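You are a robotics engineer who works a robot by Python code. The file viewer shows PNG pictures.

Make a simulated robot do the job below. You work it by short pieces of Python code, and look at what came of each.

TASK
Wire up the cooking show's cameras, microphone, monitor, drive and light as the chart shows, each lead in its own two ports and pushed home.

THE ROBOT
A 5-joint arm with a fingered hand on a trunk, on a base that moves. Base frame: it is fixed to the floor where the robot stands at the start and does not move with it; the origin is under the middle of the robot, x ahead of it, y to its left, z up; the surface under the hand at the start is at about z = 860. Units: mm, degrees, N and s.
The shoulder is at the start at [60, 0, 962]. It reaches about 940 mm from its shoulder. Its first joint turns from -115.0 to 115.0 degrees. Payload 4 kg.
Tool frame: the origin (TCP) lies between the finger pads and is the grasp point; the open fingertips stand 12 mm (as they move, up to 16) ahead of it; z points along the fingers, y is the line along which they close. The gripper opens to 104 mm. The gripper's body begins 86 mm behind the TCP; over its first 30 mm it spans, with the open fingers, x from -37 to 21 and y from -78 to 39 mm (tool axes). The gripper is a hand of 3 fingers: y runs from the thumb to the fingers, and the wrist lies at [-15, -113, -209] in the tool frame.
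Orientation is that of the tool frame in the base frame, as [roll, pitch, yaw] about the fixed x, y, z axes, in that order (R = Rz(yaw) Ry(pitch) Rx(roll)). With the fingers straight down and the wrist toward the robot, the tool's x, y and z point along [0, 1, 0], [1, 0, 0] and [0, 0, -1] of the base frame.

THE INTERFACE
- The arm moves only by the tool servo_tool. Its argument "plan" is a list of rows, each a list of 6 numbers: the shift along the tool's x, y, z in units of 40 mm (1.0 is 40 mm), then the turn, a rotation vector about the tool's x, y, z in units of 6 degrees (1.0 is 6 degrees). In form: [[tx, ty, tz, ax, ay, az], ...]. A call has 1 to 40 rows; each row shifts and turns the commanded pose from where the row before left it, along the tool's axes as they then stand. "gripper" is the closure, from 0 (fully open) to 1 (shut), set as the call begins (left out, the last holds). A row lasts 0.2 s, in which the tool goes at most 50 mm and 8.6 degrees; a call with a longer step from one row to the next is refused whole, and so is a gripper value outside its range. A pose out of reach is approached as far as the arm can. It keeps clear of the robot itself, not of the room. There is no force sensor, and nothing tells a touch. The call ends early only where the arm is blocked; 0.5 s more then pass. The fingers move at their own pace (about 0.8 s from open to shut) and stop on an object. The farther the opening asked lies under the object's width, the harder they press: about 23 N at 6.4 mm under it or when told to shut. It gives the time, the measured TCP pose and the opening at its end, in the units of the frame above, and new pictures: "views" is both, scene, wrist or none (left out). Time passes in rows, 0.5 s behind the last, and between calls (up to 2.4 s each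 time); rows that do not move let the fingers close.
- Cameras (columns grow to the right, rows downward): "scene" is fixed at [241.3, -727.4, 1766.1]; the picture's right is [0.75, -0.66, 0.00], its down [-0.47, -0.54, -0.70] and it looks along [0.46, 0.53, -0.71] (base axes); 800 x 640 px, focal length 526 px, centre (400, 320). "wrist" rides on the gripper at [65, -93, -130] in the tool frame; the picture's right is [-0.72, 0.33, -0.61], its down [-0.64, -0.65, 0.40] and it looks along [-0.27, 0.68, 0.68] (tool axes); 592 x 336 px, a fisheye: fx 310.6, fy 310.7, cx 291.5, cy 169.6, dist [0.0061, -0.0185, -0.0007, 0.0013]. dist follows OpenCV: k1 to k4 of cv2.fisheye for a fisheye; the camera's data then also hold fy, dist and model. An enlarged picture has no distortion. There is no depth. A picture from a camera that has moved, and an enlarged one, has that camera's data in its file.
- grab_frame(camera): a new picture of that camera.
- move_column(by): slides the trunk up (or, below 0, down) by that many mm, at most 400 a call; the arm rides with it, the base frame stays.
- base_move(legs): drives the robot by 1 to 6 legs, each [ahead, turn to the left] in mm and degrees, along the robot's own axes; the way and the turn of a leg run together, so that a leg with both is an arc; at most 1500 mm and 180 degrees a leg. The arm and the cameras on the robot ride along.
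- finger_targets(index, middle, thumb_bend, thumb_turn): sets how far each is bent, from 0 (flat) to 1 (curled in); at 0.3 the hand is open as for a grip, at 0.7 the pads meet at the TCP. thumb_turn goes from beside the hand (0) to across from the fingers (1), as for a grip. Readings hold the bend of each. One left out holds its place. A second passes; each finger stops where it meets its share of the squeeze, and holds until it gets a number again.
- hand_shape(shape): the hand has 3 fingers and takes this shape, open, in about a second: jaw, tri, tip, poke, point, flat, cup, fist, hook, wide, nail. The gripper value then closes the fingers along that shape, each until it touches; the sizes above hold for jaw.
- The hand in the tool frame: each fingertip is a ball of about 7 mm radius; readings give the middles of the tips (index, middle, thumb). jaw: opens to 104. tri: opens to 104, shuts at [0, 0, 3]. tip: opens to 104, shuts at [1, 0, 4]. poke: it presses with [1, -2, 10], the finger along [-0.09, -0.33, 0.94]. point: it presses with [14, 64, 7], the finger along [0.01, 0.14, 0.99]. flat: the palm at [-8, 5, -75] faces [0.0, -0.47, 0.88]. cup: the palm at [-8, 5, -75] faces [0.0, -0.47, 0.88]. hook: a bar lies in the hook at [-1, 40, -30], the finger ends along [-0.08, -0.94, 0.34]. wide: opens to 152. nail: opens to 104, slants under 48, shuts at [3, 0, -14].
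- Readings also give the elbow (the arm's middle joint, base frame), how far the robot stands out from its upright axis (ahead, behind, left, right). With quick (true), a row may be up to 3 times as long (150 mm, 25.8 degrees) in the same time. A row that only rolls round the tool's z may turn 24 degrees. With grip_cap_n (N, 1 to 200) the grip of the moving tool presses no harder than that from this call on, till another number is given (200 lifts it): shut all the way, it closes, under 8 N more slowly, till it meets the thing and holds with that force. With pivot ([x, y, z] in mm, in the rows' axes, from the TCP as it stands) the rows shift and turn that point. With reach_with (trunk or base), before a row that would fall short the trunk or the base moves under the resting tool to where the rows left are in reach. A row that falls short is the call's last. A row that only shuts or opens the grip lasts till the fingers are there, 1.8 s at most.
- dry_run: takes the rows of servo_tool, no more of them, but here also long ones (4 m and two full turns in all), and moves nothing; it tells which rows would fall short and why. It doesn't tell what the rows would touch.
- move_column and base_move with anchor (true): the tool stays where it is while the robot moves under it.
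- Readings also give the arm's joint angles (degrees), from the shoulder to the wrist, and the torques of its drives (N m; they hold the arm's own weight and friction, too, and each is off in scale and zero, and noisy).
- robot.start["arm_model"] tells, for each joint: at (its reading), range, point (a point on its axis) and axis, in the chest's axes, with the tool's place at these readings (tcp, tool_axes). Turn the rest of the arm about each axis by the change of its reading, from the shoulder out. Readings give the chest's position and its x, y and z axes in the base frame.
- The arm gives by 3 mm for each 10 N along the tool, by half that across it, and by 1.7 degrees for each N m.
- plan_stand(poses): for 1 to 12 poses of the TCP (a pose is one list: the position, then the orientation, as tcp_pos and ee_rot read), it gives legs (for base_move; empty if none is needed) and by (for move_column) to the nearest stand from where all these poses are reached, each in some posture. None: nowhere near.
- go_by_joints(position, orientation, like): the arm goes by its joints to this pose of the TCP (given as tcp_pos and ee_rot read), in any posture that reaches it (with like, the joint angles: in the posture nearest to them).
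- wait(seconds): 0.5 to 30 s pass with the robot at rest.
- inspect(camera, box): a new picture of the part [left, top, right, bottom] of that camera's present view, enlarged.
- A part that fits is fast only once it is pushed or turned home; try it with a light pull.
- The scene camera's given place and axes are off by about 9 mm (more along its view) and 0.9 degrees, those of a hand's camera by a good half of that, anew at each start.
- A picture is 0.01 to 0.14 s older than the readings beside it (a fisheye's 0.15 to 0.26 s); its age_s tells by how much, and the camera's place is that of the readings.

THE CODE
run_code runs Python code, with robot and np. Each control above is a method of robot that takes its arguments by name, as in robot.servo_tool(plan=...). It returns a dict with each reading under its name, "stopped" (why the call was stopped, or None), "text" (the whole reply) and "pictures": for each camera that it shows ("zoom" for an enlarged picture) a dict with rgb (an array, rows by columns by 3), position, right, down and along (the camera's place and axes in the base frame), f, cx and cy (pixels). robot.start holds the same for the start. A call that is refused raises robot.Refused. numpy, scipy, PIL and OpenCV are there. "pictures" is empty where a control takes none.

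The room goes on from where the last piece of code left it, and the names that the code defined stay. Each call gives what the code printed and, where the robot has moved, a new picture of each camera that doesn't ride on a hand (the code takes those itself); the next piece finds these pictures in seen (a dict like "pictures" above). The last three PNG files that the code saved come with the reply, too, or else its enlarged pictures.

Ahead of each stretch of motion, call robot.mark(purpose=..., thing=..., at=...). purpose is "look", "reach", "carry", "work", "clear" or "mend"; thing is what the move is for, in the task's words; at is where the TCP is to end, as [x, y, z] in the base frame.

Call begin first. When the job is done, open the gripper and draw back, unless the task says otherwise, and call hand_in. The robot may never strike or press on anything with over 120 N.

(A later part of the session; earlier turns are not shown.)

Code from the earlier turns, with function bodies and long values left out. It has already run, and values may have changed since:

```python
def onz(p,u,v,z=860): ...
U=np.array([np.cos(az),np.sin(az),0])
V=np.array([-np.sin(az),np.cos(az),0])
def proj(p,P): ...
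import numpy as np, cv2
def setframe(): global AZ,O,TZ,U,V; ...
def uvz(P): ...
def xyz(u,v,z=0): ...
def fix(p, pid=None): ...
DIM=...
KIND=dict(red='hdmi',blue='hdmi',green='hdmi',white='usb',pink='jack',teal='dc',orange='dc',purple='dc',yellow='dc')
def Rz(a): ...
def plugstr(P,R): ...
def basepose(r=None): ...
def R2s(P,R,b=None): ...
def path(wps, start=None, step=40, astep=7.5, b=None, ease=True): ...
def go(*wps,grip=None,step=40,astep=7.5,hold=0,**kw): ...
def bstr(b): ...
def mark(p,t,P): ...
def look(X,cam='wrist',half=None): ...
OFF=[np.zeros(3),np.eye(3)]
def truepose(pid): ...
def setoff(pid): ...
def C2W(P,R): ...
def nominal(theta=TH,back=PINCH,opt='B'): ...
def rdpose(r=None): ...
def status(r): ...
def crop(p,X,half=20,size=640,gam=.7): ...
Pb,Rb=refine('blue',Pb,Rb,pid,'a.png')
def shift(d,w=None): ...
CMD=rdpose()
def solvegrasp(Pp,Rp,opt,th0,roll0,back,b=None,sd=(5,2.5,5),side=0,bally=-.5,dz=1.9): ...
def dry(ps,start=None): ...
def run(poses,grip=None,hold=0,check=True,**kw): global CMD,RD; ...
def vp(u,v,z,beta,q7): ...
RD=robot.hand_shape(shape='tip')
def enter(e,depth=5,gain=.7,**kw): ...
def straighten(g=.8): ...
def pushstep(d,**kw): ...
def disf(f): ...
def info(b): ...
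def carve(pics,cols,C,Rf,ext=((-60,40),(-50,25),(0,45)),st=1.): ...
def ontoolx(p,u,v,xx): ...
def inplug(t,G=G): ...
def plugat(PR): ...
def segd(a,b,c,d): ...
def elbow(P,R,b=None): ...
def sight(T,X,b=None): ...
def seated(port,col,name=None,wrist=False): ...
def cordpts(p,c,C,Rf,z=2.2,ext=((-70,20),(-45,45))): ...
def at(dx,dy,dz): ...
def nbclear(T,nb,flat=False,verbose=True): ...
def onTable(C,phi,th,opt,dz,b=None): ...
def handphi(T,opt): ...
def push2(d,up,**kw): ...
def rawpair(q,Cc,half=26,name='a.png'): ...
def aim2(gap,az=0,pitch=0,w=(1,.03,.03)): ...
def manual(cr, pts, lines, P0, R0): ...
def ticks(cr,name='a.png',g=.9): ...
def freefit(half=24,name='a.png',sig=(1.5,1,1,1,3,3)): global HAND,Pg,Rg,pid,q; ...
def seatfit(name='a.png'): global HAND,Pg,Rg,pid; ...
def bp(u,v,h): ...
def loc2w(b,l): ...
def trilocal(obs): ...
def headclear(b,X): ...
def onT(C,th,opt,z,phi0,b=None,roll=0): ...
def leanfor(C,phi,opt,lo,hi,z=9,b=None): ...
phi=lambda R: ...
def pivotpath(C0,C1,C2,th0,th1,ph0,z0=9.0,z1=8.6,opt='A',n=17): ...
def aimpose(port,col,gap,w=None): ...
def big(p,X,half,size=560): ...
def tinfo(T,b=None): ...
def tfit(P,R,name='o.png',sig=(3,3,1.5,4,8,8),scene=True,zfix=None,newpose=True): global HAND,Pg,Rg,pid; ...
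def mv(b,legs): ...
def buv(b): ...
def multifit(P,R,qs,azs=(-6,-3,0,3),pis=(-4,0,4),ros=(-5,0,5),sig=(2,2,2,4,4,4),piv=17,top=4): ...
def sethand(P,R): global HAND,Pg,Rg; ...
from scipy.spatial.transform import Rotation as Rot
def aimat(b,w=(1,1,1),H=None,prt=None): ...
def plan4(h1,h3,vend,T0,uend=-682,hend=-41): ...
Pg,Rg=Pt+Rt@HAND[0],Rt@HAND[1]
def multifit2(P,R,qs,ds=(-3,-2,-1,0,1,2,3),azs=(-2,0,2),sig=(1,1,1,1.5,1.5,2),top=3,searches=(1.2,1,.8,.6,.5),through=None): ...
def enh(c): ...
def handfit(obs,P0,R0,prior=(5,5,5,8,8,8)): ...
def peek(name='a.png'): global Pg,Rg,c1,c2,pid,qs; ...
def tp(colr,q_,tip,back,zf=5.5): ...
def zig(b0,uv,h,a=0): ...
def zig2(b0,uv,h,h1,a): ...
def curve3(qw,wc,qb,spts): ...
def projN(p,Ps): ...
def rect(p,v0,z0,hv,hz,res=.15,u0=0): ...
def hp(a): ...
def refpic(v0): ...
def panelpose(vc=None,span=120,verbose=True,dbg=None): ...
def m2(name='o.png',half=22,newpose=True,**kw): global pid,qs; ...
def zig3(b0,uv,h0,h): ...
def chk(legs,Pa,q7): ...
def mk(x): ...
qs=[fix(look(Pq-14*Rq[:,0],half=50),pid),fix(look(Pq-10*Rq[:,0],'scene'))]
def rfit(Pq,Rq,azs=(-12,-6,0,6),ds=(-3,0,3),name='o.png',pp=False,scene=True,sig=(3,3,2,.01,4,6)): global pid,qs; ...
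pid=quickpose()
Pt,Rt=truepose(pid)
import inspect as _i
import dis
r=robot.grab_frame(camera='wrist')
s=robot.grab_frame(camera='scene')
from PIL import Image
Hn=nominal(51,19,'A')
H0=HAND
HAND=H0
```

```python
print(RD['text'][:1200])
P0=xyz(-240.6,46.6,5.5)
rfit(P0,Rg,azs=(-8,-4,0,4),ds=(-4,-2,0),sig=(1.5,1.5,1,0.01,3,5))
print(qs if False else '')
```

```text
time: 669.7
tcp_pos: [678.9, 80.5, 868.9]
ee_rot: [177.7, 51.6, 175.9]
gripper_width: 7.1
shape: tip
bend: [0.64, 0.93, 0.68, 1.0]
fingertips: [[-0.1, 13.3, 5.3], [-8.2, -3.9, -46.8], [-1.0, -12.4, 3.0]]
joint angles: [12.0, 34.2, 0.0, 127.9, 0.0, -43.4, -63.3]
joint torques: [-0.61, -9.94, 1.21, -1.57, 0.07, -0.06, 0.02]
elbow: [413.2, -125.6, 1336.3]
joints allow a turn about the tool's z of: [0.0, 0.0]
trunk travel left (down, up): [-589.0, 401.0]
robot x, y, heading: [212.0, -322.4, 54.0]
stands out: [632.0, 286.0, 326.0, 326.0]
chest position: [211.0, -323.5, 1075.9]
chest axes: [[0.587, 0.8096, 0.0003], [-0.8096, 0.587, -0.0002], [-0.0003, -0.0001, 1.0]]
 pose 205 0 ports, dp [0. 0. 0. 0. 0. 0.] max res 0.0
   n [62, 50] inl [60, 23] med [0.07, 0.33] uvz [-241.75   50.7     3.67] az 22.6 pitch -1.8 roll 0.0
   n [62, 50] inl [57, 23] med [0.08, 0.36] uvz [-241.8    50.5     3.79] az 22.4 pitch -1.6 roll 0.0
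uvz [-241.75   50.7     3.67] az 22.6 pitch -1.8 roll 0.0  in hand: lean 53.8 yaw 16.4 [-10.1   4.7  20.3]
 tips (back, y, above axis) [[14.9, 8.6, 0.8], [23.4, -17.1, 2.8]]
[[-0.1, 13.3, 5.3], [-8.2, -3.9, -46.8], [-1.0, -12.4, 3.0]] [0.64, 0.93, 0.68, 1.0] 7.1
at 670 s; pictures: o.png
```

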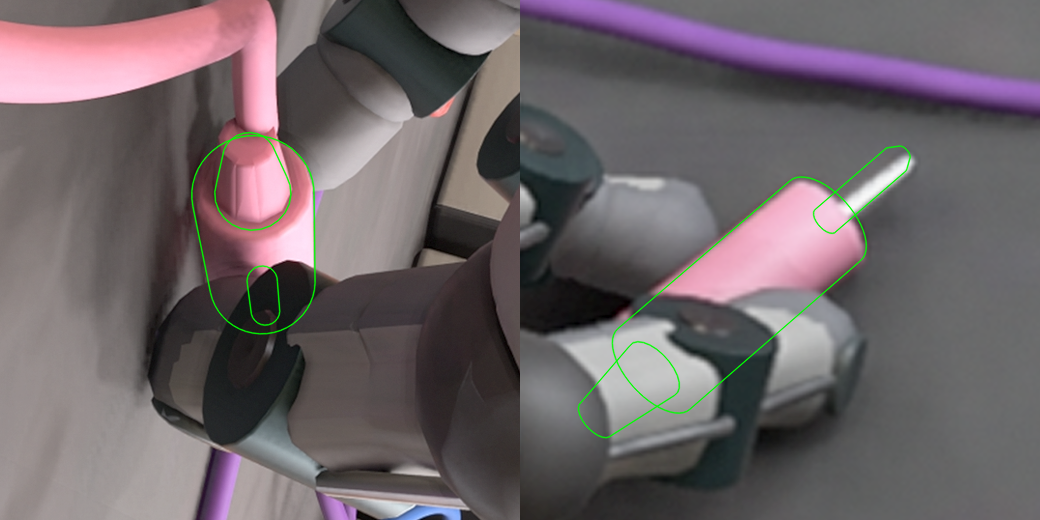

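```python
def withyaw(H,yaw,back=19):
    P,R=H
    c=P-R[:,0]*back
    R2=R@Rz(yaw) if False else R@Rot.from_rotvec([0,0,np.radians(yaw)]).as_matrix()
    return (c+R2[:,0]*back,R2)
Hn=nominal(51,19,'A')
for yw in (5,10):
  HAND=withyaw(Hn,yw)
  for w in [(1,.25,.25),(1,.35,.35),(1,.5,.5),(1,.2,.4)]:
    T=aimpose('mic_out','pink',12,w); print(yw,w,tinfo(T))
print(H0)
print(withyaw(Hn,10))
dis.dis(path)
```

```text
0
                LOAD_FAST               22 (Rs)
                LOAD_CONST               4 (1)
                LOAD_CONST               0 (None)
                BINARY_SLICE
                BINARY_OP                5 (*)
                LOAD_ATTR               47 (magnitude + NULL|self)
                CALL                     0
                CALL                     1
                LOAD_FAST                3 (astep)
                BINARY_OP               11 (/)
                CALL                     2
                LOAD_CONST              12 (1e-09)
                BINARY_OP                0 (+)
                STORE_FAST              23 (cost)

  65            LOAD_GLOBAL              4 (np)
                LOAD_ATTR               49 (concatenate + NULL|self)
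                LOAD_CONST               2 (0)
                BUILD_LIST               1
                LOAD_GLOBAL              4 (np)
                LOAD_ATTR               51 (cumsum + NULL|self)
                LOAD_FAST               23 (cost)
                CALL                     1
                BUILD_LIST               2
                CALL                     1
                STORE_FAST              24 (cum)
                LOAD_FAST               24 (cum)
                LOAD_CONST               3 (-1)
                BINARY_SUBSCR
                STORE_FAST              25 (T)

  66            LOAD_FAST                5 (ease)
                TO_BOOL
                POP_JUMP_IF_FALSE       71 (to L18)
                LOAD_FAST               25 (T)
                LOAD_CONST               1 (2)
                COMPARE_OP             148 (bool(>))
                POP_JUMP_IF_FALSE       65 (to L18)
                LOAD_GLOBAL             31 (int + NULL)
                LOAD_GLOBAL              4 (np)
                LOAD_ATTR               53 (ceil + NULL|self)
                LOAD_FAST               25 (T)
                LOAD_CONST              13 (1.2)
                BINARY_OP                0 (+)
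                CALL                     1
                CALL                     1
                STORE_FAST              26 (n)
                LOAD_GLOBAL              4 (np)
                LOAD_ATTR               55 (ones + NULL|self)
                LOAD_FAST               26 (n)
                CALL                     1
                STORE_FAST              27 (w)
                LOAD_CONST              14 (0.5)
                LOAD_FAST               27 (w)
                LOAD_CONST               2 (0)
                STORE_SUBSCR
                LOAD_CONST              15 (0.3)
                LOAD_FAST               27 (w)
                LOAD_CONST               3 (-1)
                STORE_SUBSCR
                JUMP_FORWARD            61 (to L19)

  67   L18:     LOAD_GLOBAL             29 (max + NULL)
                LOAD_CONST               4 (1)
                LOAD_GLOBAL             31 (int + NULL)
                LOAD_GLOBAL              4 (np)
                LOAD_ATTR               53 (ceil + NULL|self)
                LOAD_FAST               25 (T)
                CALL                     1
                CALL                     1
                CALL                     2
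                STORE_FAST              26 (n)
                LOAD_GLOBAL              4 (np)
                LOAD_ATTR               55 (ones + NULL|self)
                LOAD_FAST               26 (n)
                CALL                     1
                STORE_FAST              27 (w)

  68   L19:     LOAD_GLOBAL              4 (np)
                LOAD_ATTR               51 (cumsum + NULL|self)
                LOAD_FAST               27 (w)
                CALL                     1
                LOAD_FAST               27 (w)
                LOAD_ATTR               57 (sum + NULL|self)
                CALL                     0
                BINARY_OP               11 (/)
                LOAD_FAST               25 (T)
                BINARY_OP                5 (*)
                STORE_FAST              20 (t)
                LOAD_GLOBAL              4 (np)
                LOAD_ATTR               59 (stack + NULL|self)
                LOAD_GLOBAL             21 (range + NULL)
                LOAD_CONST              16 (5)
                CALL                     1
                GET_ITER
                LOAD_FAST_AND_CLEAR     28 (j)
                SWAP                     2
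       L20:     BUILD_LIST               0
                SWAP                     2
                GET_ITER
       L21:     FOR_ITER                33 (to L22)
                STORE_FAST              28 (j)
                LOAD_GLOBAL              4 (np)
                LOAD_ATTR               61 (interp + NULL|self)
                LOAD_FAST               20 (t)
                LOAD_FAST               24 (cum)
                LOAD_FAST               11 (den)
                LOAD_CONST               0 (None)
                LOAD_CONST               0 (None)
                BUILD_SLICE              2
                LOAD_FAST               28 (j)
                BUILD_TUPLE              2
                BINARY_SUBSCR
                CALL                     3
                LIST_APPEND              2
                JUMP_BACKWARD           35 (to L21)
       L22:     END_FOR
                POP_TOP
       L23:     SWAP                     2
                STORE_FAST              28 (j)
                LOAD_CONST               4 (1)
                CALL                     2
                STORE_FAST              29 (ks)

  69            LOAD_FAST               29 (ks)
                GET_ITER
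                LOAD_FAST_AND_CLEAR     21 (k)
                SWAP                     2
       L24:     BUILD_LIST               0
                SWAP                     2
                GET_ITER
       L25:     FOR_ITER                31 (to L26)
                STORE_FAST              21 (k)
                LOAD_FAST               21 (k)
                LOAD_CONST               0 (None)
                LOAD_CONST               6 (3)
                BINARY_SLICE
                LOAD_GLOBAL             37 (s2R + NULL)
                LOAD_FAST               21 (k)
                LOAD_CONST               0 (None)
                LOAD_CONST               6 (3)
                BINARY_SLICE
                LOAD_FAST               21 (k)
                LOAD_CONST               6 (3)
                BINARY_SUBSCR
                LOAD_FAST               21 (k)
                LOAD_CONST              10 (4)
                BINARY_SUBSCR
                LOAD_FAST                4 (b)
                CALL                     4
                BUILD_TUPLE              2
                LIST_APPEND              2
                JUMP_BACKWARD           33 (to L25)
       L26:     END_FOR
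                POP_TOP
       L27:     SWAP                     2
                STORE_FAST              21 (k)
                RETURN_VALUE

  --   L28:     SWAP                     2
                POP_TOP

  51            SWAP                     3
                STORE_FAST               9 (r)
                STORE_FAST               8 (p)
                RERAISE                  0

  --   L29:     SWAP                     2
                POP_TOP

  64            SWAP                     2
                STORE_FAST              21 (k)
                RERAISE                  0

  --   L30:     SWAP                     2
                POP_TOP

  68            SWAP                     2
                STORE_FAST              28 (j)
                RERAISE                  0

  --   L31:     SWAP                     2
                POP_TOP

  69            SWAP                     2
                STORE_FAST              21 (k)
                RERAISE                  0
ExceptionTable:
  L4 to L7 -> L28 [5]
  L14 to L17 -> L29 [4]
  L20 to L23 -> L30 [4]
  L24 to L27 -> L31 [2]
at 670 s; pictures: none, as the robot has not moved
```

```python
for yw in (5,10):
  HAND=withyaw(Hn,yw)
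  for w in [(1,.25,.25),(1,.35,.35),(1,.5,.5),(1,.2,.4)]:
    T=aimpose('mic_out','pink',12,w); print(yw,w,tinfo(T))
print(H0)
print(withyaw(Hn,10))
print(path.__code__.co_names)
```

```text
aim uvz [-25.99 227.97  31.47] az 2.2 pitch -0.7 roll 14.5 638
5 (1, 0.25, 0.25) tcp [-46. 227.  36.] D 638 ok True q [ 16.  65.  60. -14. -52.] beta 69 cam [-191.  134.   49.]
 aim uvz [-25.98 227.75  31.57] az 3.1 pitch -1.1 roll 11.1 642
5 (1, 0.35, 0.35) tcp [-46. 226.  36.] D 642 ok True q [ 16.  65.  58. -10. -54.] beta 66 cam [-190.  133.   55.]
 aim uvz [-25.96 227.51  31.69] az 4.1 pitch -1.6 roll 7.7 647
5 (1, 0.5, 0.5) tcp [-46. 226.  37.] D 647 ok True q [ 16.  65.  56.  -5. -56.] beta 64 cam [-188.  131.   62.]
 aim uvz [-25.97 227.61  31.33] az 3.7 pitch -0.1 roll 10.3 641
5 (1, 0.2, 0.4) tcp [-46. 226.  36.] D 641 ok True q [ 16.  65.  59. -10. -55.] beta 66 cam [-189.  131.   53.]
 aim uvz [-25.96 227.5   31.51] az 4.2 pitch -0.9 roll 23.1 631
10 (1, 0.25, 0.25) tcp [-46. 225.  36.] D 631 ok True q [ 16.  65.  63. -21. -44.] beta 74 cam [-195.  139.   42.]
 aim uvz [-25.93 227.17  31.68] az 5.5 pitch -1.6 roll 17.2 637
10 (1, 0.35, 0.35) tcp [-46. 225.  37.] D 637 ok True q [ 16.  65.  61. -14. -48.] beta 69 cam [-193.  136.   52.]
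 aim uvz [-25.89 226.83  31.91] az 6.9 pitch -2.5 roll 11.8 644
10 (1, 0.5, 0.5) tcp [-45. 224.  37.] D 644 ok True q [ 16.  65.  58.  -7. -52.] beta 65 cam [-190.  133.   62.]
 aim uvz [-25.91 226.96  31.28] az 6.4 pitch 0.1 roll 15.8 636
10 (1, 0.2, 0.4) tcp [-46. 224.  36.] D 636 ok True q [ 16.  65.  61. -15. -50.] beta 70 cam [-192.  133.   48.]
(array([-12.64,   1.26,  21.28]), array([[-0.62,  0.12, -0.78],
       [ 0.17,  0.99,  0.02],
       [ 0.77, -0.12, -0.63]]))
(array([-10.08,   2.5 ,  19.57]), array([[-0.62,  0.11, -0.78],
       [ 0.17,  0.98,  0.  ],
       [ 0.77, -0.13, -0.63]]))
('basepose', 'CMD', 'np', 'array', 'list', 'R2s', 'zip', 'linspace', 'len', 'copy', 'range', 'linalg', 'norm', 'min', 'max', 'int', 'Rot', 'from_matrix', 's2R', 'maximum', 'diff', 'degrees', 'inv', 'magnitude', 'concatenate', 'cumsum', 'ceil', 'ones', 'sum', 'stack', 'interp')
at 670 s; pictures: none, as the robot has not moved
```

```python
HAND=withyaw(Hn,9)
OFF[0]*=0;OFF[1]=np.eye(3)
T=aimpose('mic_out','pink',11,(1,.25,.25))
s0=R2s(*CMD); s1=R2s(*T)
print(s0,s1)
def mid(f,z):
    P=CMD[0]*(1-f)+T[0]*f; u=uvz(P); 
    return vp(u[0],u[1],z,s0[0]*(1-f)+s1[0]*f,s0[1]*(1-f)+s1[1]*f)
try:
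    L0=mid(0,8+9); L1_=mid(.03,8+22)
    ps=path([L0],step=10,ease=False)+path([L1_],start=L0,step=17,ease=False)+path([mid(.3,58),mid(.75,56),T],start=L1_,step=44)
    for p in ps: print(tinfo(p))
    print(dry(ps)[:200])
except Exception as e:
    import traceback; traceback.print_exc()
```

```text
aim uvz [-24.97 227.59  31.51] az 3.8 pitch -0.9 roll 21.4 631
(np.float64(61.05387451936334), np.float64(-63.283943628873374), np.float64(-0.002731594159995708), np.float64(41.914437526099945)) (np.float64(72.73120349485745), np.float64(-45.24206578194878), np.float64(-8.988434189322723e-05), np.float64(37.8647470445554))
tcp [-262.   41.   17.] D 372 ok True q [ 12.  33. 128. -42. -63.] beta 61 cam [-393.  -67.   46.]
tcp [-256.   47.   30.] D 378 ok True q [ 12.  32. 127. -40. -63.] beta 61 cam [-388.  -61.   58.]
tcp [-241.   60.   37.] D 395 ok True q [ 13.  32. 123. -38. -62.] beta 62 cam [-374.  -47.   64.]
tcp [-211.   85.   51.] D 429 ok True q [ 13.  34. 116. -35. -59.] beta 64 cam [-348.  -18.   75.]
tcp [-180.  111.   58.] D 466 ok True q [ 14.  38. 109. -32. -56.] beta 66 cam [-320.   11.   78.]
tcp [-149.  138.   57.] D 504 ok True q [ 15.  43. 100. -30. -54.] beta 67 cam [-291.   41.   74.]
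tcp [-117.  165.   56.] D 543 ok True q [ 15.  48.  90. -27. -51.] beta 69 cam [-262.   71.   70.]
tcp [-86. 192.  51.] D 581 ok True q [ 16.  55.  80. -25. -49.] beta 71 cam [-233.  101.   61.]
tcp [-56. 218.  40.] D 620 ok True q [ 16.  62.  67. -22. -46.] beta 72 cam [-204.  130.   47.]
tcp [-46. 226.  36.] D 631 ok True q [ 16.  65.  63. -20. -45.] beta 73 cam [-195.  138.   43.]
every row is in reach
at 670 s; pictures: scene
```

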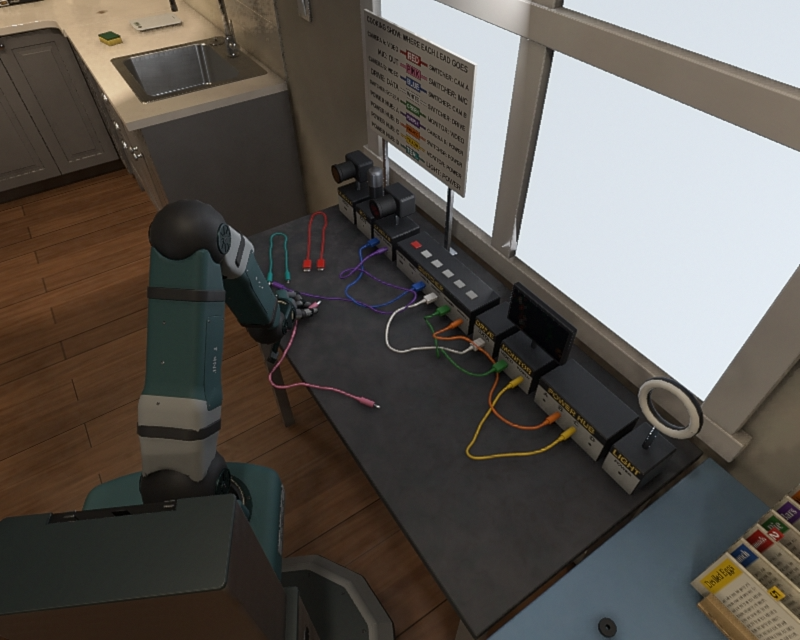

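```python
mark('carry','pink lead, plug to the microphone output',T[0])
run(ps,check=False,grip_cap_n=6)
e=m2()
```

```text
t 672.2 tcp uvz [-48.6  227.84  35.33] err [-2.1   2.16 -1.14] [-0.02  0.02  0.17] late [ 0.84 -0.55  0.29] w 6.1 
 panel pose 206 14 patches, dp [-2.88 -2.95  0.28] [-0.39  0.05 -0.09] rms 0.28 | ports: pose 206 1 ports, dp [ 0.26 -0.38 -0.38 -0.01  0.01 -0.01] max res 0.0
   n [50, 62] inl [50, 39] med [0.06, 0.17] uvz [-27.13 229.97  30.68] az 3.1 pitch -1.5 roll 21.0
   n [49, 62] inl [48, 40] med [0.06, 0.23] uvz [-27.28 229.64  30.85] az 2.6 pitch -1.2 roll 21.0
uvz [-27.13 229.97  30.68] az 3.1 pitch -1.5 roll 21.0  in hand: lean 51.3 yaw 8.0 [-11.    5.4  22.2]
 tips (back, y, above axis) [[20.6, 6.8, 2.3], [23.1, -16.1, 4.1]]
TIP [-13.15   2.2   -0.99] [-0.97, -18.55, 1.24, -4.91, 0.07, -0.67, -0.07]
at 672 s; pictures: scene, o.png
```

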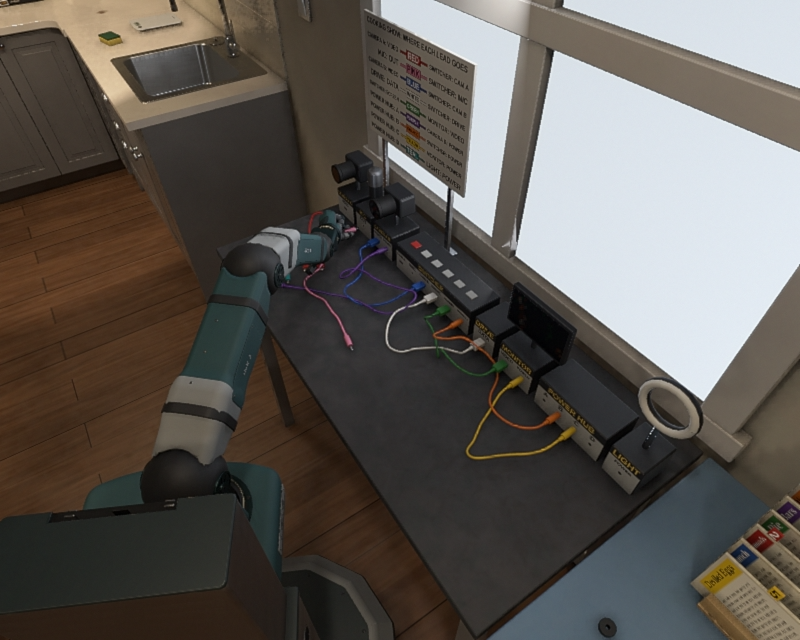

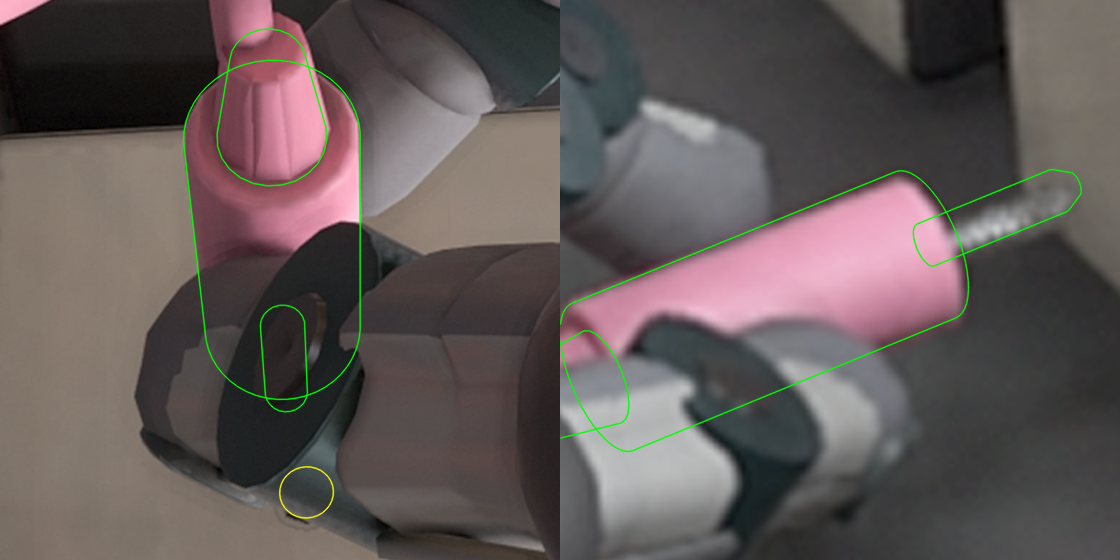

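```python
ZZ=np.array([0,0,1.])
def uv2(d): return d[0]*U+d[1]*V+d[2]*ZZ
print(e)
w_=(1,.3,.3)
mark('work','pink lead, plug into the microphone output',CMD[0]+25*U)
go(shift(uv2([-e[0]-2.5,-e[1],-e[2]]),w_),step=6,hold=1)
e=m2('a.png')
if np.hypot(e[1],e[2])<1.6 and RD['gripper_width']>3:
    T1=shift(uv2([max(0,-e[0]-2),-e[1],-e[2]]),w_)
    if np.hypot(e[1],e[2])>.35: run([T1],hold=1)
    else: CMD0=CMD
    go(shift(9*U,w_),step=2.5,hold=0,grip_cap_n=8)
    e=m2('b.png')
```

```text
[-13.15   2.2   -0.99]
t 673.0 tcp uvz [-37.92 225.92  36.97] err [-2.03  2.19 -0.54] [-0.06 -0.19  0.34] late [ 0.34  0.6  -0.57] w 5.2 
 panel pose 207 14 patches, dp [-4.57 -1.71 -0.18] [ 0.3   0.01 -0.06] rms 0.27 | ports: pose 207 1 ports, dp [-1.02  1.4   0.22  0.01 -0.    0.05] max res 0.1
   n [48, 52] inl [48, 36] med [0.04, 0.18] uvz [-17.39 228.82  31.7 ] az 2.6 pitch -0.9 roll 20.5
   n [48, 54] inl [48, 36] med [0.04, 0.19] uvz [-17.11 228.78  31.68] az 2.2 pitch -0.9 roll 20.5
uvz [-17.39 228.82  31.7 ] az 2.6 pitch -0.9 roll 20.5  in hand: lean 50.9 yaw 7.9 [-11.4   5.1  22.8]
 tips (back, y, above axis) [[20.3, 6.1, 1.9], [23.8, -15.8, 4.3]]
TIP [-3.41  0.94  0.17] [-0.11, -18.89, 1.28, -4.96, 0.07, -0.71, -0.09]
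t 673.5 tcp uvz [-36.99 224.95  36.67] err [-2.5   2.12 -0.68] [ 0.04 -0.18  0.33] late [-0.6   1.98 -0.17] w 5.2 
t 675.0 tcp uvz [-28.67 224.17  35.35] err [-3.16  1.18 -2.02] [ 0.06 -0.06  0.17] late [ 0.16  1.08 -3.29] w 0.0 
 panel pose 208 15 patches, dp [-1.47 -1.48  1.28] [-0.05  0.02 -0.12] rms 0.24 | ports: pose 208 1 ports, dp [ 0.18 -0.18  1.04  0.03 -0.01 -0.01] max res 0.1
   n [12, 0] inl [11, 0] med [0.12, None] uvz [ -6.2  226.42  31.06] az 0.5 pitch -1.5 roll 19.5
   n [12, 0] inl [11, 0] med [0.13, None] uvz [ -5.31 226.84  31.01] az 0.6 pitch -1.2 roll 19.5
uvz [ -6.2  226.42  31.06] az 0.5 pitch -1.5 roll 19.5  in hand: lean 50.8 yaw 6.3 [-10.5   4.3  22.1]
 tips (back, y, above axis) [[21.3, 2.3, 2.2], [22.4, -11.5, 3.7]]
TIP [ 7.8  -1.97 -0.6 ] [-0.54, -19.29, 1.33, -5.0, 0.07, -0.7, -0.06]
at 675 s; pictures: scene, a.png, b.png
```

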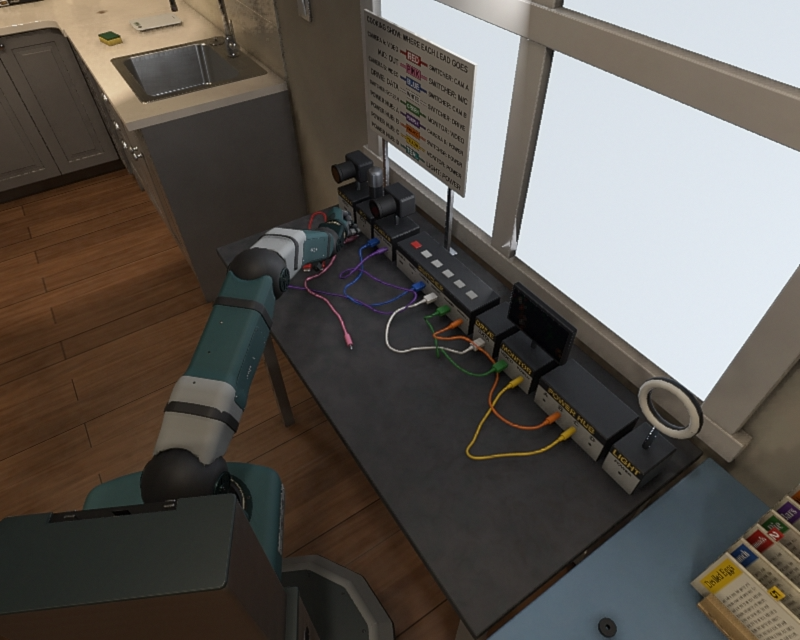

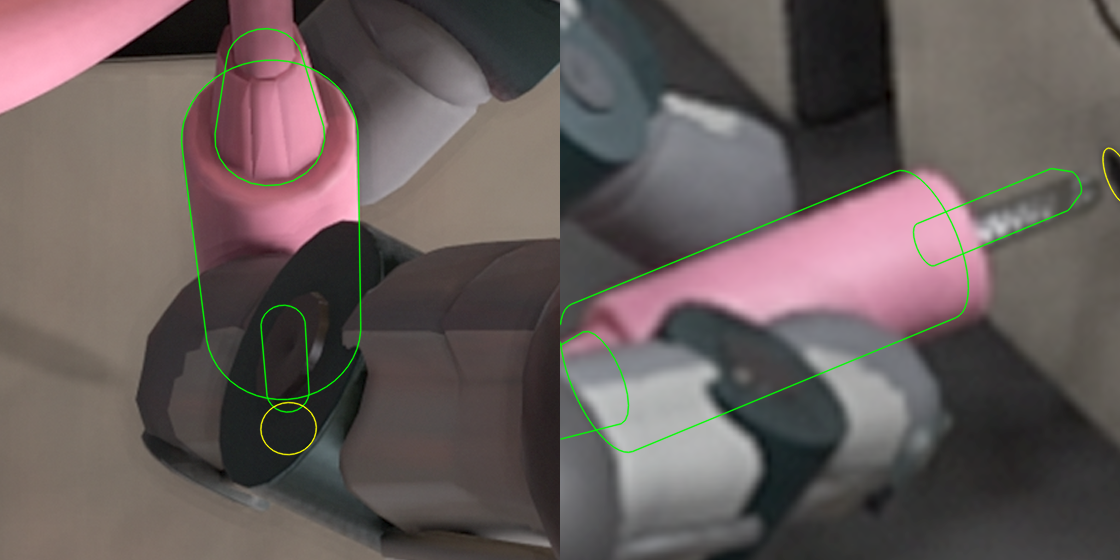

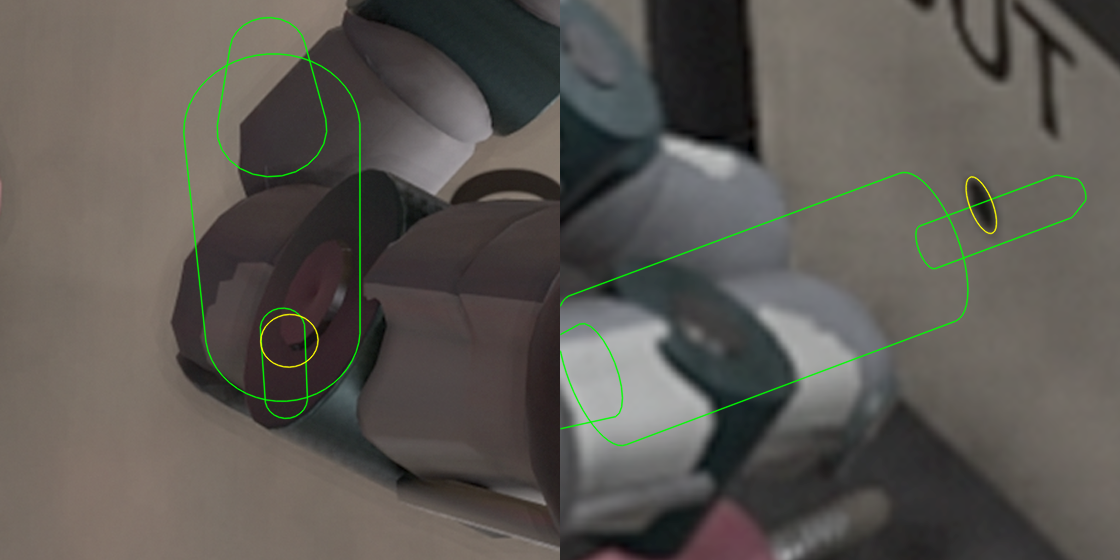

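```python
Xc=xyz(-30,228,10)
a=fix(look(Xc,'scene',half=22))
b=fix(look(Xc,'wrist',half=70),pid)
Image.fromarray(a['rgb']).save('a.png'); Image.fromarray(b['rgb']).save('b.png')
r=robot.grab_frame(camera='wrist')
Image.fromarray(r['pictures']['wrist']['rgb']).resize((1184,672),Image.LANCZOS).save('w.png')
print(a['rgb'].shape,b['rgb'].shape, a['f'], b['f'])
dis.dis(status)
```

```text
(640, 800, 3) (592, 592, 3) 8413.4 1199.2
 17           RESUME                   0

 18           LOAD_GLOBAL              1 (rdpose + NULL)
              CALL                     0
              STORE_FAST               1 (m)
              LOAD_GLOBAL              3 (perr + NULL)
              LOAD_FAST                1 (m)
              LOAD_GLOBAL              4 (CMD)
              CALL                     2
              STORE_FAST               2 (e)
              LOAD_GLOBAL              7 (print + NULL)
              LOAD_CONST               1 ('t %.1f tcp uvz')
              LOAD_FAST                0 (r)
              LOAD_CONST               2 ('time')
              BINARY_SUBSCR
              BINARY_OP                6 (%)
              LOAD_GLOBAL              9 (uvz + NULL)
              LOAD_FAST                1 (m)
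              LOAD_CONST               3 (0)
              BINARY_SUBSCR
              CALL                     1
              LOAD_CONST               4 ('err')
              LOAD_GLOBAL             11 (inuv + NULL)
              LOAD_FAST                2 (e)
              LOAD_CONST               3 (0)
              BINARY_SUBSCR
              CALL                     1
              LOAD_GLOBAL             11 (inuv + NULL)
              LOAD_FAST                2 (e)
              LOAD_CONST               5 (1)
              BINARY_SUBSCR
              CALL                     1
              LOAD_CONST               6 ('late')
              LOAD_GLOBAL             11 (inuv + NULL)
              LOAD_FAST                1 (m)
              LOAD_CONST               3 (0)
              BINARY_SUBSCR
              LOAD_FAST                0 (r)
              LOAD_CONST               7 ('tcp_pos')
              BINARY_SUBSCR
              BINARY_OP               10 (-)
              CALL                     1
              LOAD_CONST               8 ('w')
              LOAD_FAST                0 (r)
              LOAD_CONST               9 ('gripper_width')
              BINARY_SUBSCR
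              LOAD_FAST                0 (r)
              LOAD_CONST              10 ('stopped')
              BINARY_SUBSCR
              TO_BOOL
              POP_JUMP_IF_FALSE       22 (to L1)
              LOAD_CONST              11 ('STOP:')
              LOAD_GLOBAL             13 (str + NULL)
              LOAD_FAST                0 (r)
              LOAD_CONST              10 ('stopped')
              BINARY_SUBSCR
              CALL                     1
              BINARY_OP                0 (+)
              CALL                    10
              POP_TOP
              RETURN_CONST             0 (None)
      L1:     LOAD_CONST              12 ('')
              CALL                    10
              POP_TOP
              RETURN_CONST             0 (None)
at 675 s; pictures: a.png, b.png, w.png
```

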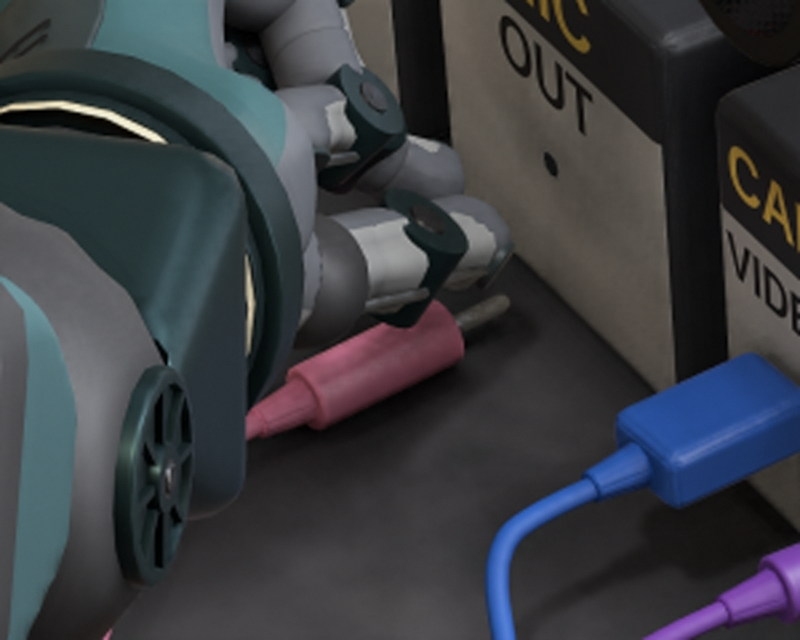

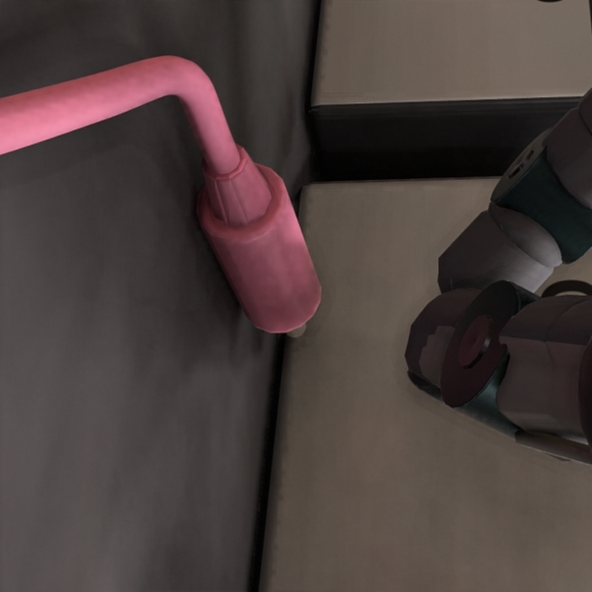

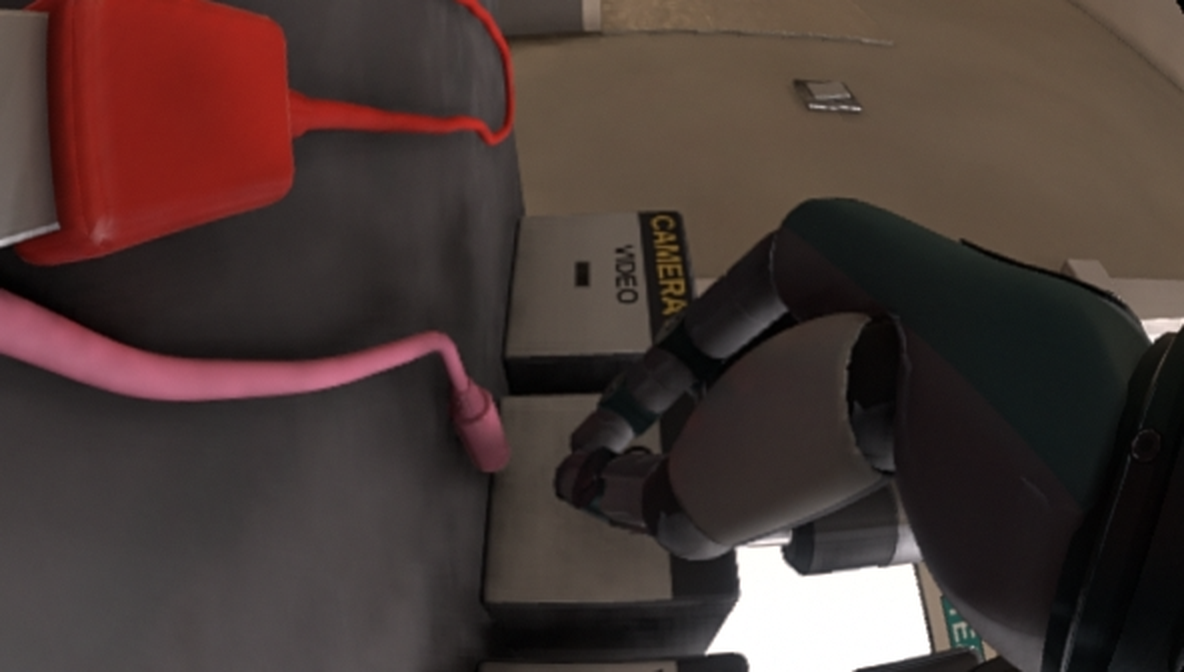

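```python
pid=panelpose()
print(truepose(pid), rdpose())
a=fix(look(xyz(-30,228,8),'scene',half=10)); 
b=fix(look(xyz(-35,226,6),'wrist',half=50),pid)
P0=xyz(-22,226,6); R0=Rz(AZ+3)
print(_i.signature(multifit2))
dis.dis(rfit)
```

```text
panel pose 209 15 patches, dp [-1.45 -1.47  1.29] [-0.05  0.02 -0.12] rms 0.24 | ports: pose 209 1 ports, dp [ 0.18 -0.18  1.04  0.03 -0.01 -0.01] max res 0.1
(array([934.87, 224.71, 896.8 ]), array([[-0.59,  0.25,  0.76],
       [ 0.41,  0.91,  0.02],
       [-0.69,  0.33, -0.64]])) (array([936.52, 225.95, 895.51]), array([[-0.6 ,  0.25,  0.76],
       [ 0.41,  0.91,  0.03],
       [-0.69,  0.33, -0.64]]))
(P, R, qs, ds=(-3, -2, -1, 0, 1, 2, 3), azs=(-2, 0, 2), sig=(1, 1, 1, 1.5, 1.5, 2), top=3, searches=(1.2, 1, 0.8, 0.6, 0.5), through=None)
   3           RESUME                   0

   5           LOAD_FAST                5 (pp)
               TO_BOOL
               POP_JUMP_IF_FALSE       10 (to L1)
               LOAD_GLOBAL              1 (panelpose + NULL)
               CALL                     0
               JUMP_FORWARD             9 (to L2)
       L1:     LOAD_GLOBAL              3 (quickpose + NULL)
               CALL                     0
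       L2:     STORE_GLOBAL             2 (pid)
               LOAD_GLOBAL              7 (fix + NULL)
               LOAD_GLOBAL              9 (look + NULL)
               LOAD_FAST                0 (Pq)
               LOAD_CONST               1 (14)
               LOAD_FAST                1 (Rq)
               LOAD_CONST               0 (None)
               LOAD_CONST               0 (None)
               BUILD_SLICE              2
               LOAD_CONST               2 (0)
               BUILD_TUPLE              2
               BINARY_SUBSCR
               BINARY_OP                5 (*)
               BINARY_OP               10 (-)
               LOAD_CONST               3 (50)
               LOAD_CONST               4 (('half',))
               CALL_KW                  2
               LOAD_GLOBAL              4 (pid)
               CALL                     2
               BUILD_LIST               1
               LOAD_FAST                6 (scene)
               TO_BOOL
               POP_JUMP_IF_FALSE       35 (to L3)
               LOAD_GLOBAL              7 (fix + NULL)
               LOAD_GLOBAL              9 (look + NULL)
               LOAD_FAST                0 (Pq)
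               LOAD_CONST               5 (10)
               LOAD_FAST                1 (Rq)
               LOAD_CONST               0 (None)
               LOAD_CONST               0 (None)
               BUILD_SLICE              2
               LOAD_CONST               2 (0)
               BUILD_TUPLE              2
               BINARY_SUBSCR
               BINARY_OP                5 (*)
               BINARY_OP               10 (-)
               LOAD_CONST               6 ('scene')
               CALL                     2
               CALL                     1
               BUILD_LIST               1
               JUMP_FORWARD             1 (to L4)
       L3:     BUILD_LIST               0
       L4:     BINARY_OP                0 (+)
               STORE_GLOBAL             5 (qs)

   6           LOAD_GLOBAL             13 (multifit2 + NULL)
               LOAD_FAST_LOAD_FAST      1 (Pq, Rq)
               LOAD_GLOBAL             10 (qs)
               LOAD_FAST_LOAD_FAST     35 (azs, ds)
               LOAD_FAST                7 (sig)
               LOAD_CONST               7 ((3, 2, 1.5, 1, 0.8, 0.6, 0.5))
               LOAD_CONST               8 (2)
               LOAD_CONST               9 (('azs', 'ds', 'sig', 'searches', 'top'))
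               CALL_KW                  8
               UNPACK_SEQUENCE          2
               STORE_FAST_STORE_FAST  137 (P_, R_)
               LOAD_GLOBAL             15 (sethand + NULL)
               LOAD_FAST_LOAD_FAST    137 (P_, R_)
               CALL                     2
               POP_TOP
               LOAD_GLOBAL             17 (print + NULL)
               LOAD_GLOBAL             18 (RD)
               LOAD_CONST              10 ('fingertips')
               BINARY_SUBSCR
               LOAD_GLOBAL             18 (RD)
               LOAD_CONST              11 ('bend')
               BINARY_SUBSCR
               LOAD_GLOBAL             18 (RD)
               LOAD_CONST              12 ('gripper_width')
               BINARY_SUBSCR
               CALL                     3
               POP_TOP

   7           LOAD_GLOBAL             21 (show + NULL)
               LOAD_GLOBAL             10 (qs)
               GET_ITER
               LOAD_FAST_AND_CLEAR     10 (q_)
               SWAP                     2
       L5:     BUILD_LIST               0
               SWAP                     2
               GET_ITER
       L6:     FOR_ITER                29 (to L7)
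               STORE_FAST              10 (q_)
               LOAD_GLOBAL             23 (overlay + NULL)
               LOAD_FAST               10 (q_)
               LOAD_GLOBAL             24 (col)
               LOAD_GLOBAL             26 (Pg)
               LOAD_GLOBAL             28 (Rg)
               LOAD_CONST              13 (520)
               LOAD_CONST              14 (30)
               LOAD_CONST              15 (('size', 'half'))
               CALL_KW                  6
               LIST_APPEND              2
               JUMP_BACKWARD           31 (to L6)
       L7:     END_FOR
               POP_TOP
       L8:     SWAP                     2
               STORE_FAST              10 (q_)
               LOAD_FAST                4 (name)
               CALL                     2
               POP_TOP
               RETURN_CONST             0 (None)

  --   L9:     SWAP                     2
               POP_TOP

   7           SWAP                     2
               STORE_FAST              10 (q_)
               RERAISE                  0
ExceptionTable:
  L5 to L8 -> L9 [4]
at 675 s; pictures: 3208_zoom.png, 3209_zoom.png, 3210_zoom.png
```

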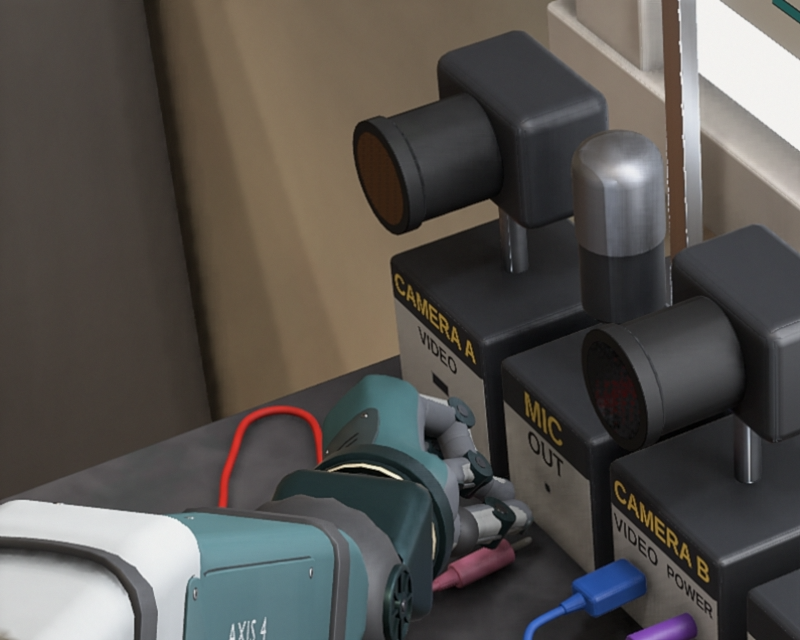

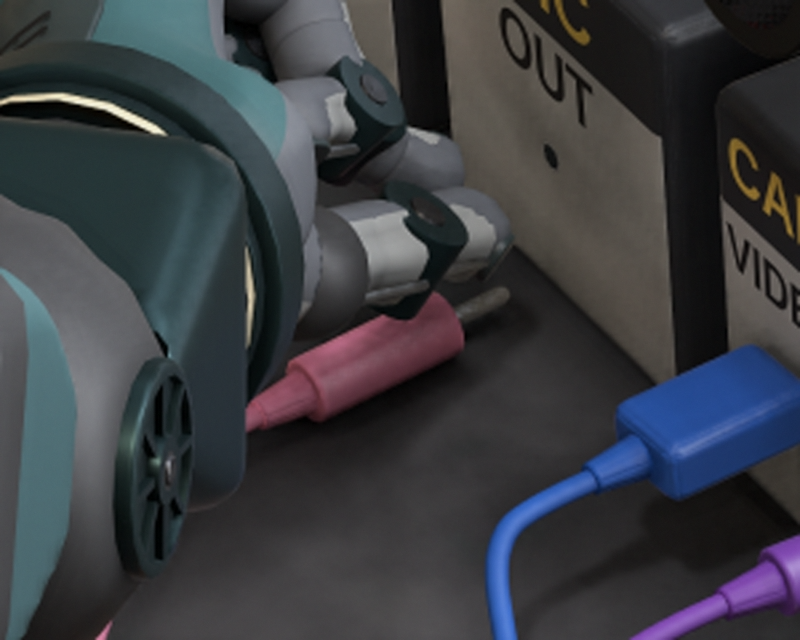

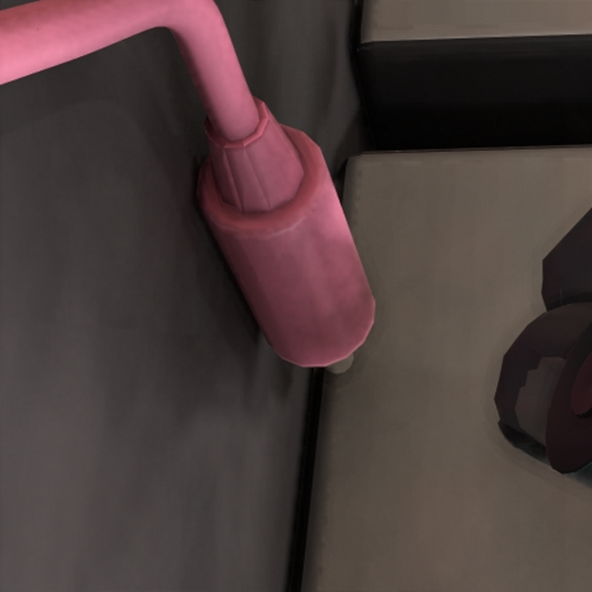

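```python
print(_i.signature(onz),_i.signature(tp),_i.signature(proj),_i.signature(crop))
Pt=onz(a,(508,293),xyz(0,0,5.8)[2]) if True else None
print(uvz(Pt))
Pf=onz(a,(452,322),xyz(0,0,5.8)[2]); Pb=onz(a,(305,388),xyz(0,0,5.8)[2]); print(uvz(Pf),uvz(Pb))
rfit(Pf,Rz(AZ+3),azs=(-4,0,4,8),ds=(-2,0,2),pp=True)
```

```text
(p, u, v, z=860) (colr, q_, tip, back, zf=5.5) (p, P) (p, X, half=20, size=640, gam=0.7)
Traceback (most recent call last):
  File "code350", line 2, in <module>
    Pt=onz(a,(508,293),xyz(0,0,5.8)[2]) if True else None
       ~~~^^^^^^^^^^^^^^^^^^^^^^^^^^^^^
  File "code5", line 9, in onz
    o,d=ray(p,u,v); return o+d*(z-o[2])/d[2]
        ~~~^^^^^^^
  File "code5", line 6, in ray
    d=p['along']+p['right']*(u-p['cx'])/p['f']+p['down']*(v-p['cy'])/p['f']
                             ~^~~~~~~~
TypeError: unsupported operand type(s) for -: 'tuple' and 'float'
at 675 s; pictures: none, as the robot has not moved
```

```python
zz=xyz(0,0,5.8)[2]
Pt=onz(a,508,293,zz); Pf=onz(a,450,322,zz); Pb=onz(a,305,388,zz); print(uvz(Pt),uvz(Pf),uvz(Pb))
rfit(Pf,Rz(AZ+3),azs=(-4,0,4,8),ds=(-2,0,2),pp=True)
```

```text
[-10.01 229.28   5.8 ] [-22.66 227.8    5.8 ] [-52.98 225.74   5.8 ]
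 panel pose 210 15 patches, dp [-1.45 -1.47  1.29] [-0.05  0.02 -0.12] rms 0.24 | ports: pose 210 1 ports, dp [ 0.18 -0.18  1.04  0.03 -0.01 -0.01] max res 0.1
   n [90, 87] inl [90, 51] med [0.04, 0.17] uvz [-22.79 228.96   4.95] az 6.5 pitch -0.0 roll 0.0
   n [90, 87] inl [90, 51] med [0.04, 0.17] uvz [-22.79 228.96   4.95] az 6.5 pitch -0.0 roll 0.0
uvz [-22.79 228.96   4.95] az 6.5 pitch -0.0 roll 0.0  in hand: lean 51.4 yaw 12.4 [19.1 -3.7 26.8]
 tips (back, y, above axis) [[4.5, 10.3, 28.1], [7.1, -3.5, 29.5]]
[[1.5, 6.6, 3.9], [-9.2, -4.7, -47.4], [0.1, -7.2, 3.3]] [0.68, 0.94, 0.7, 1.0] 0.0
at 675 s; pictures: o.png
```

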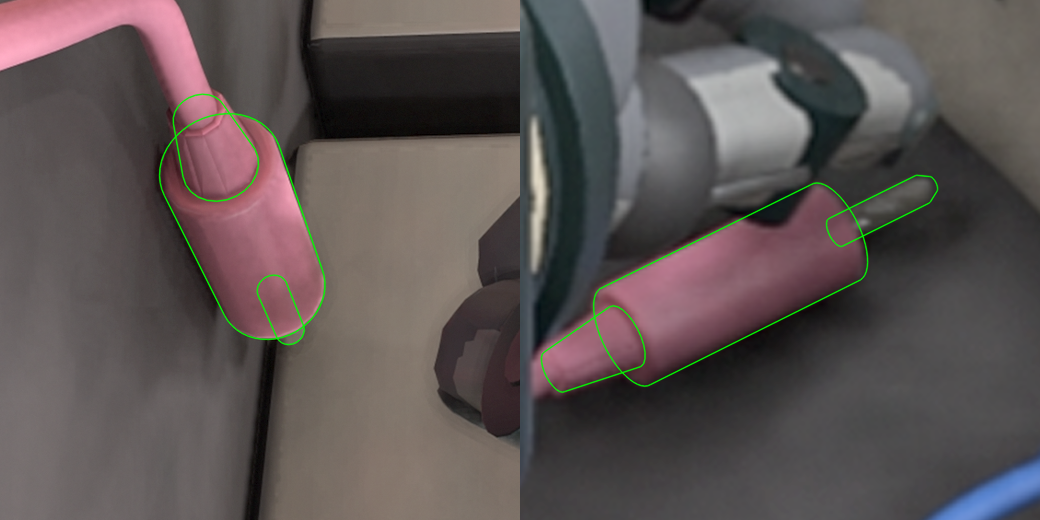

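```python
setoff(pid)
PK,RK=Pg.copy(),Rg.copy()
for th in (50.5,52,53.5):
    G,info=solvegrasp(PK,RK,'A',th,-1.5,19,dz=-.2,sd=(1.5,1,5))
    print(th,tinfo(G),info)
    Tw=C2W(*G); Hh=(Tw[1].T@(PK-Tw[0]),Tw[1].T@RK)
    print('   lean %.1f yaw %.1f'%(np.degrees(np.arctan2(Hh[1][2,0],-Hh[1][0,0])),np.degrees(np.arcsin(Hh[1][1,0]))),Hh[0])
    HAND=Hh
    for w in [(1,.15,.15),(1,.3,.3)]: print('     ',tinfo(aimpose('mic_out','pink',3,w)))
```

```text
off [-4.61 -0.29 -0.74] [ 0.   -0.04  0.05]
 grasp lean 50.7 roll -1.4 yaw -4.5 {'ok': True, 'q': array([ 15.83,  69.51,  51.08,  -1.16, -62.57]), 'D': 658, 'beta': np.float64(60.6), 'eps': np.float64(0.0)} cam z 40
50.5 tcp [-40. 227.   9.] D 658 ok True q [ 16.  70.  51.  -1. -63.] beta 61 cam [-178.  128.   40.] [50.68 -1.42 -4.5 ]
   lean 50.8 yaw 4.5 [-11.48   0.98  18.74]
 aim uvz [-17.   228.52  31.3 ] az 0.0 pitch -0.0 roll 18.1 640
      tcp [-34. 229.  35.] D 640 ok True q [ 17.  67.  59. -19. -48.] beta 73 cam [-182.  140.   39.]
 aim uvz [-17.   228.51  31.3 ] az 0.0 pitch -0.0 roll 18.0 640
      tcp [-34. 229.  35.] D 640 ok True q [ 17.  67.  59. -19. -48.] beta 73 cam [-182.  140.   39.]
 grasp lean 52.1 roll -1.4 yaw -3.9 {'ok': True, 'q': array([ 15.79,  69.27,  52.29,  -3.18, -63.73]), 'D': 656, 'beta': np.float64(61.6), 'eps': np.float64(0.0)} cam z 36
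52 tcp [-40. 227.   9.] D 656 ok True q [ 16.  69.  52.  -3. -64.] beta 62 cam [-178.  127.   36.] [52.15 -1.44 -3.86]
   lean 52.3 yaw 3.9 [-11.11   0.77  19.04]
 aim uvz [-17.  228.5  31.3] az 0.1 pitch -0.0 roll 18.9 638
      tcp [-34. 228.  35.] D 638 ok True q [ 17.  67.  60. -22. -49.] beta 75 cam [-182.  139.   33.]
 aim uvz [-17.   228.47  31.31] az 0.2 pitch -0.0 roll 18.5 639
      tcp [-34. 228.  35.] D 639 ok True q [ 17.  67.  60. -21. -49.] beta 74 cam [-182.  139.   34.]
 grasp lean 53.6 roll -1.4 yaw -3.2 {'ok': True, 'q': array([ 15.74,  69.08,  53.42,  -5.19, -64.87]), 'D': 654, 'beta': np.float64(62.7), 'eps': np.float64(0.0)} cam z 32
53.5 tcp [-40. 227.   9.] D 654 ok True q [ 16.  69.  53.  -5. -65.] beta 63 cam [-177.  125.   32.] [53.62 -1.45 -3.25]
   lean 53.7 yaw 3.2 [-10.73   0.57  19.34]
 aim uvz [-17.   228.47  31.31] az 0.2 pitch -0.0 roll 19.9 636
      tcp [-34. 228.  35.] D 636 ok True q [ 17.  67.  61. -24. -49.] beta 76 cam [-182.  139.   28.]
 aim uvz [-17.   228.43  31.32] az 0.4 pitch -0.1 roll 19.0 637
      tcp [-34. 228.  35.] D 637 ok True q [ 17.  67.  61. -23. -50.] beta 76 cam [-182.  138.   29.]
at 675 s; pictures: none, as the robot has not moved
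```

```python
G,info=solvegrasp(PK,RK,'A',50.5,-1.5,19,dz=-.2,sd=(1.5,1,5))
mark('mend','pink lead, plug that slipped in front of the microphone',G[0])
s0=R2s(*CMD); s1=R2s(*G); ug=uvz(G[0])
M=vp(ug[0]+1,ug[1]-.5,ug[2]+19,(s0[0]+s1[0])/2,(s0[1]+s1[1])/2)
go(M,G,step=9,astep=5,grip=.78,hold=2)
rfit(PK,RK,azs=(-2,0,2),ds=(-1,0,1),pp=True,sig=(1,1,1,.01,2,2))
```

```text
grasp lean 50.7 roll -1.4 yaw -4.5 {'ok': True, 'q': array([ 15.83,  69.51,  51.08,  -1.16, -62.57]), 'D': 658, 'beta': np.float64(60.6), 'eps': np.float64(0.0)} cam z 40
t 677.0 tcp uvz [-41.51 228.95   8.16] err [-1.61  1.5  -0.49] [0.16 0.07 0.16] late [ 0.44  0.65 -2.27] w 24.1 
 panel pose 211 0 patches, dp [0. 0. 0.] [0. 0. 0.] rms 0.00 | ports: pose 211 0 ports, dp [0. 0. 0. 0. 0. 0.] max res 0.0
   n [69, 45] inl [68, 36] med [0.04, 0.15] uvz [-21.92 230.68   4.3 ] az 7.1 pitch -0.1 roll 0.0
   n [69, 46] inl [68, 35] med [0.04, 0.14] uvz [-21.82 230.75   4.28] az 7.1 pitch -0.1 roll 0.0
uvz [-21.92 230.68   4.3 ] az 7.1 pitch -0.1 roll 0.0  in hand: lean 50.8 yaw 5.0 [-9.5  0.9 17.6]
 tips (back, y, above axis) [[15.2, 17.7, 1.3], [18.4, -19.6, 2.7]]
[[0.2, 18.6, 3.8], [-9.0, -3.8, -46.7], [-1.0, -18.7, 2.9]] [0.61, 0.93, 0.61, 1.0] 24.1
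at 677 s; pictures: scene, o.png
```

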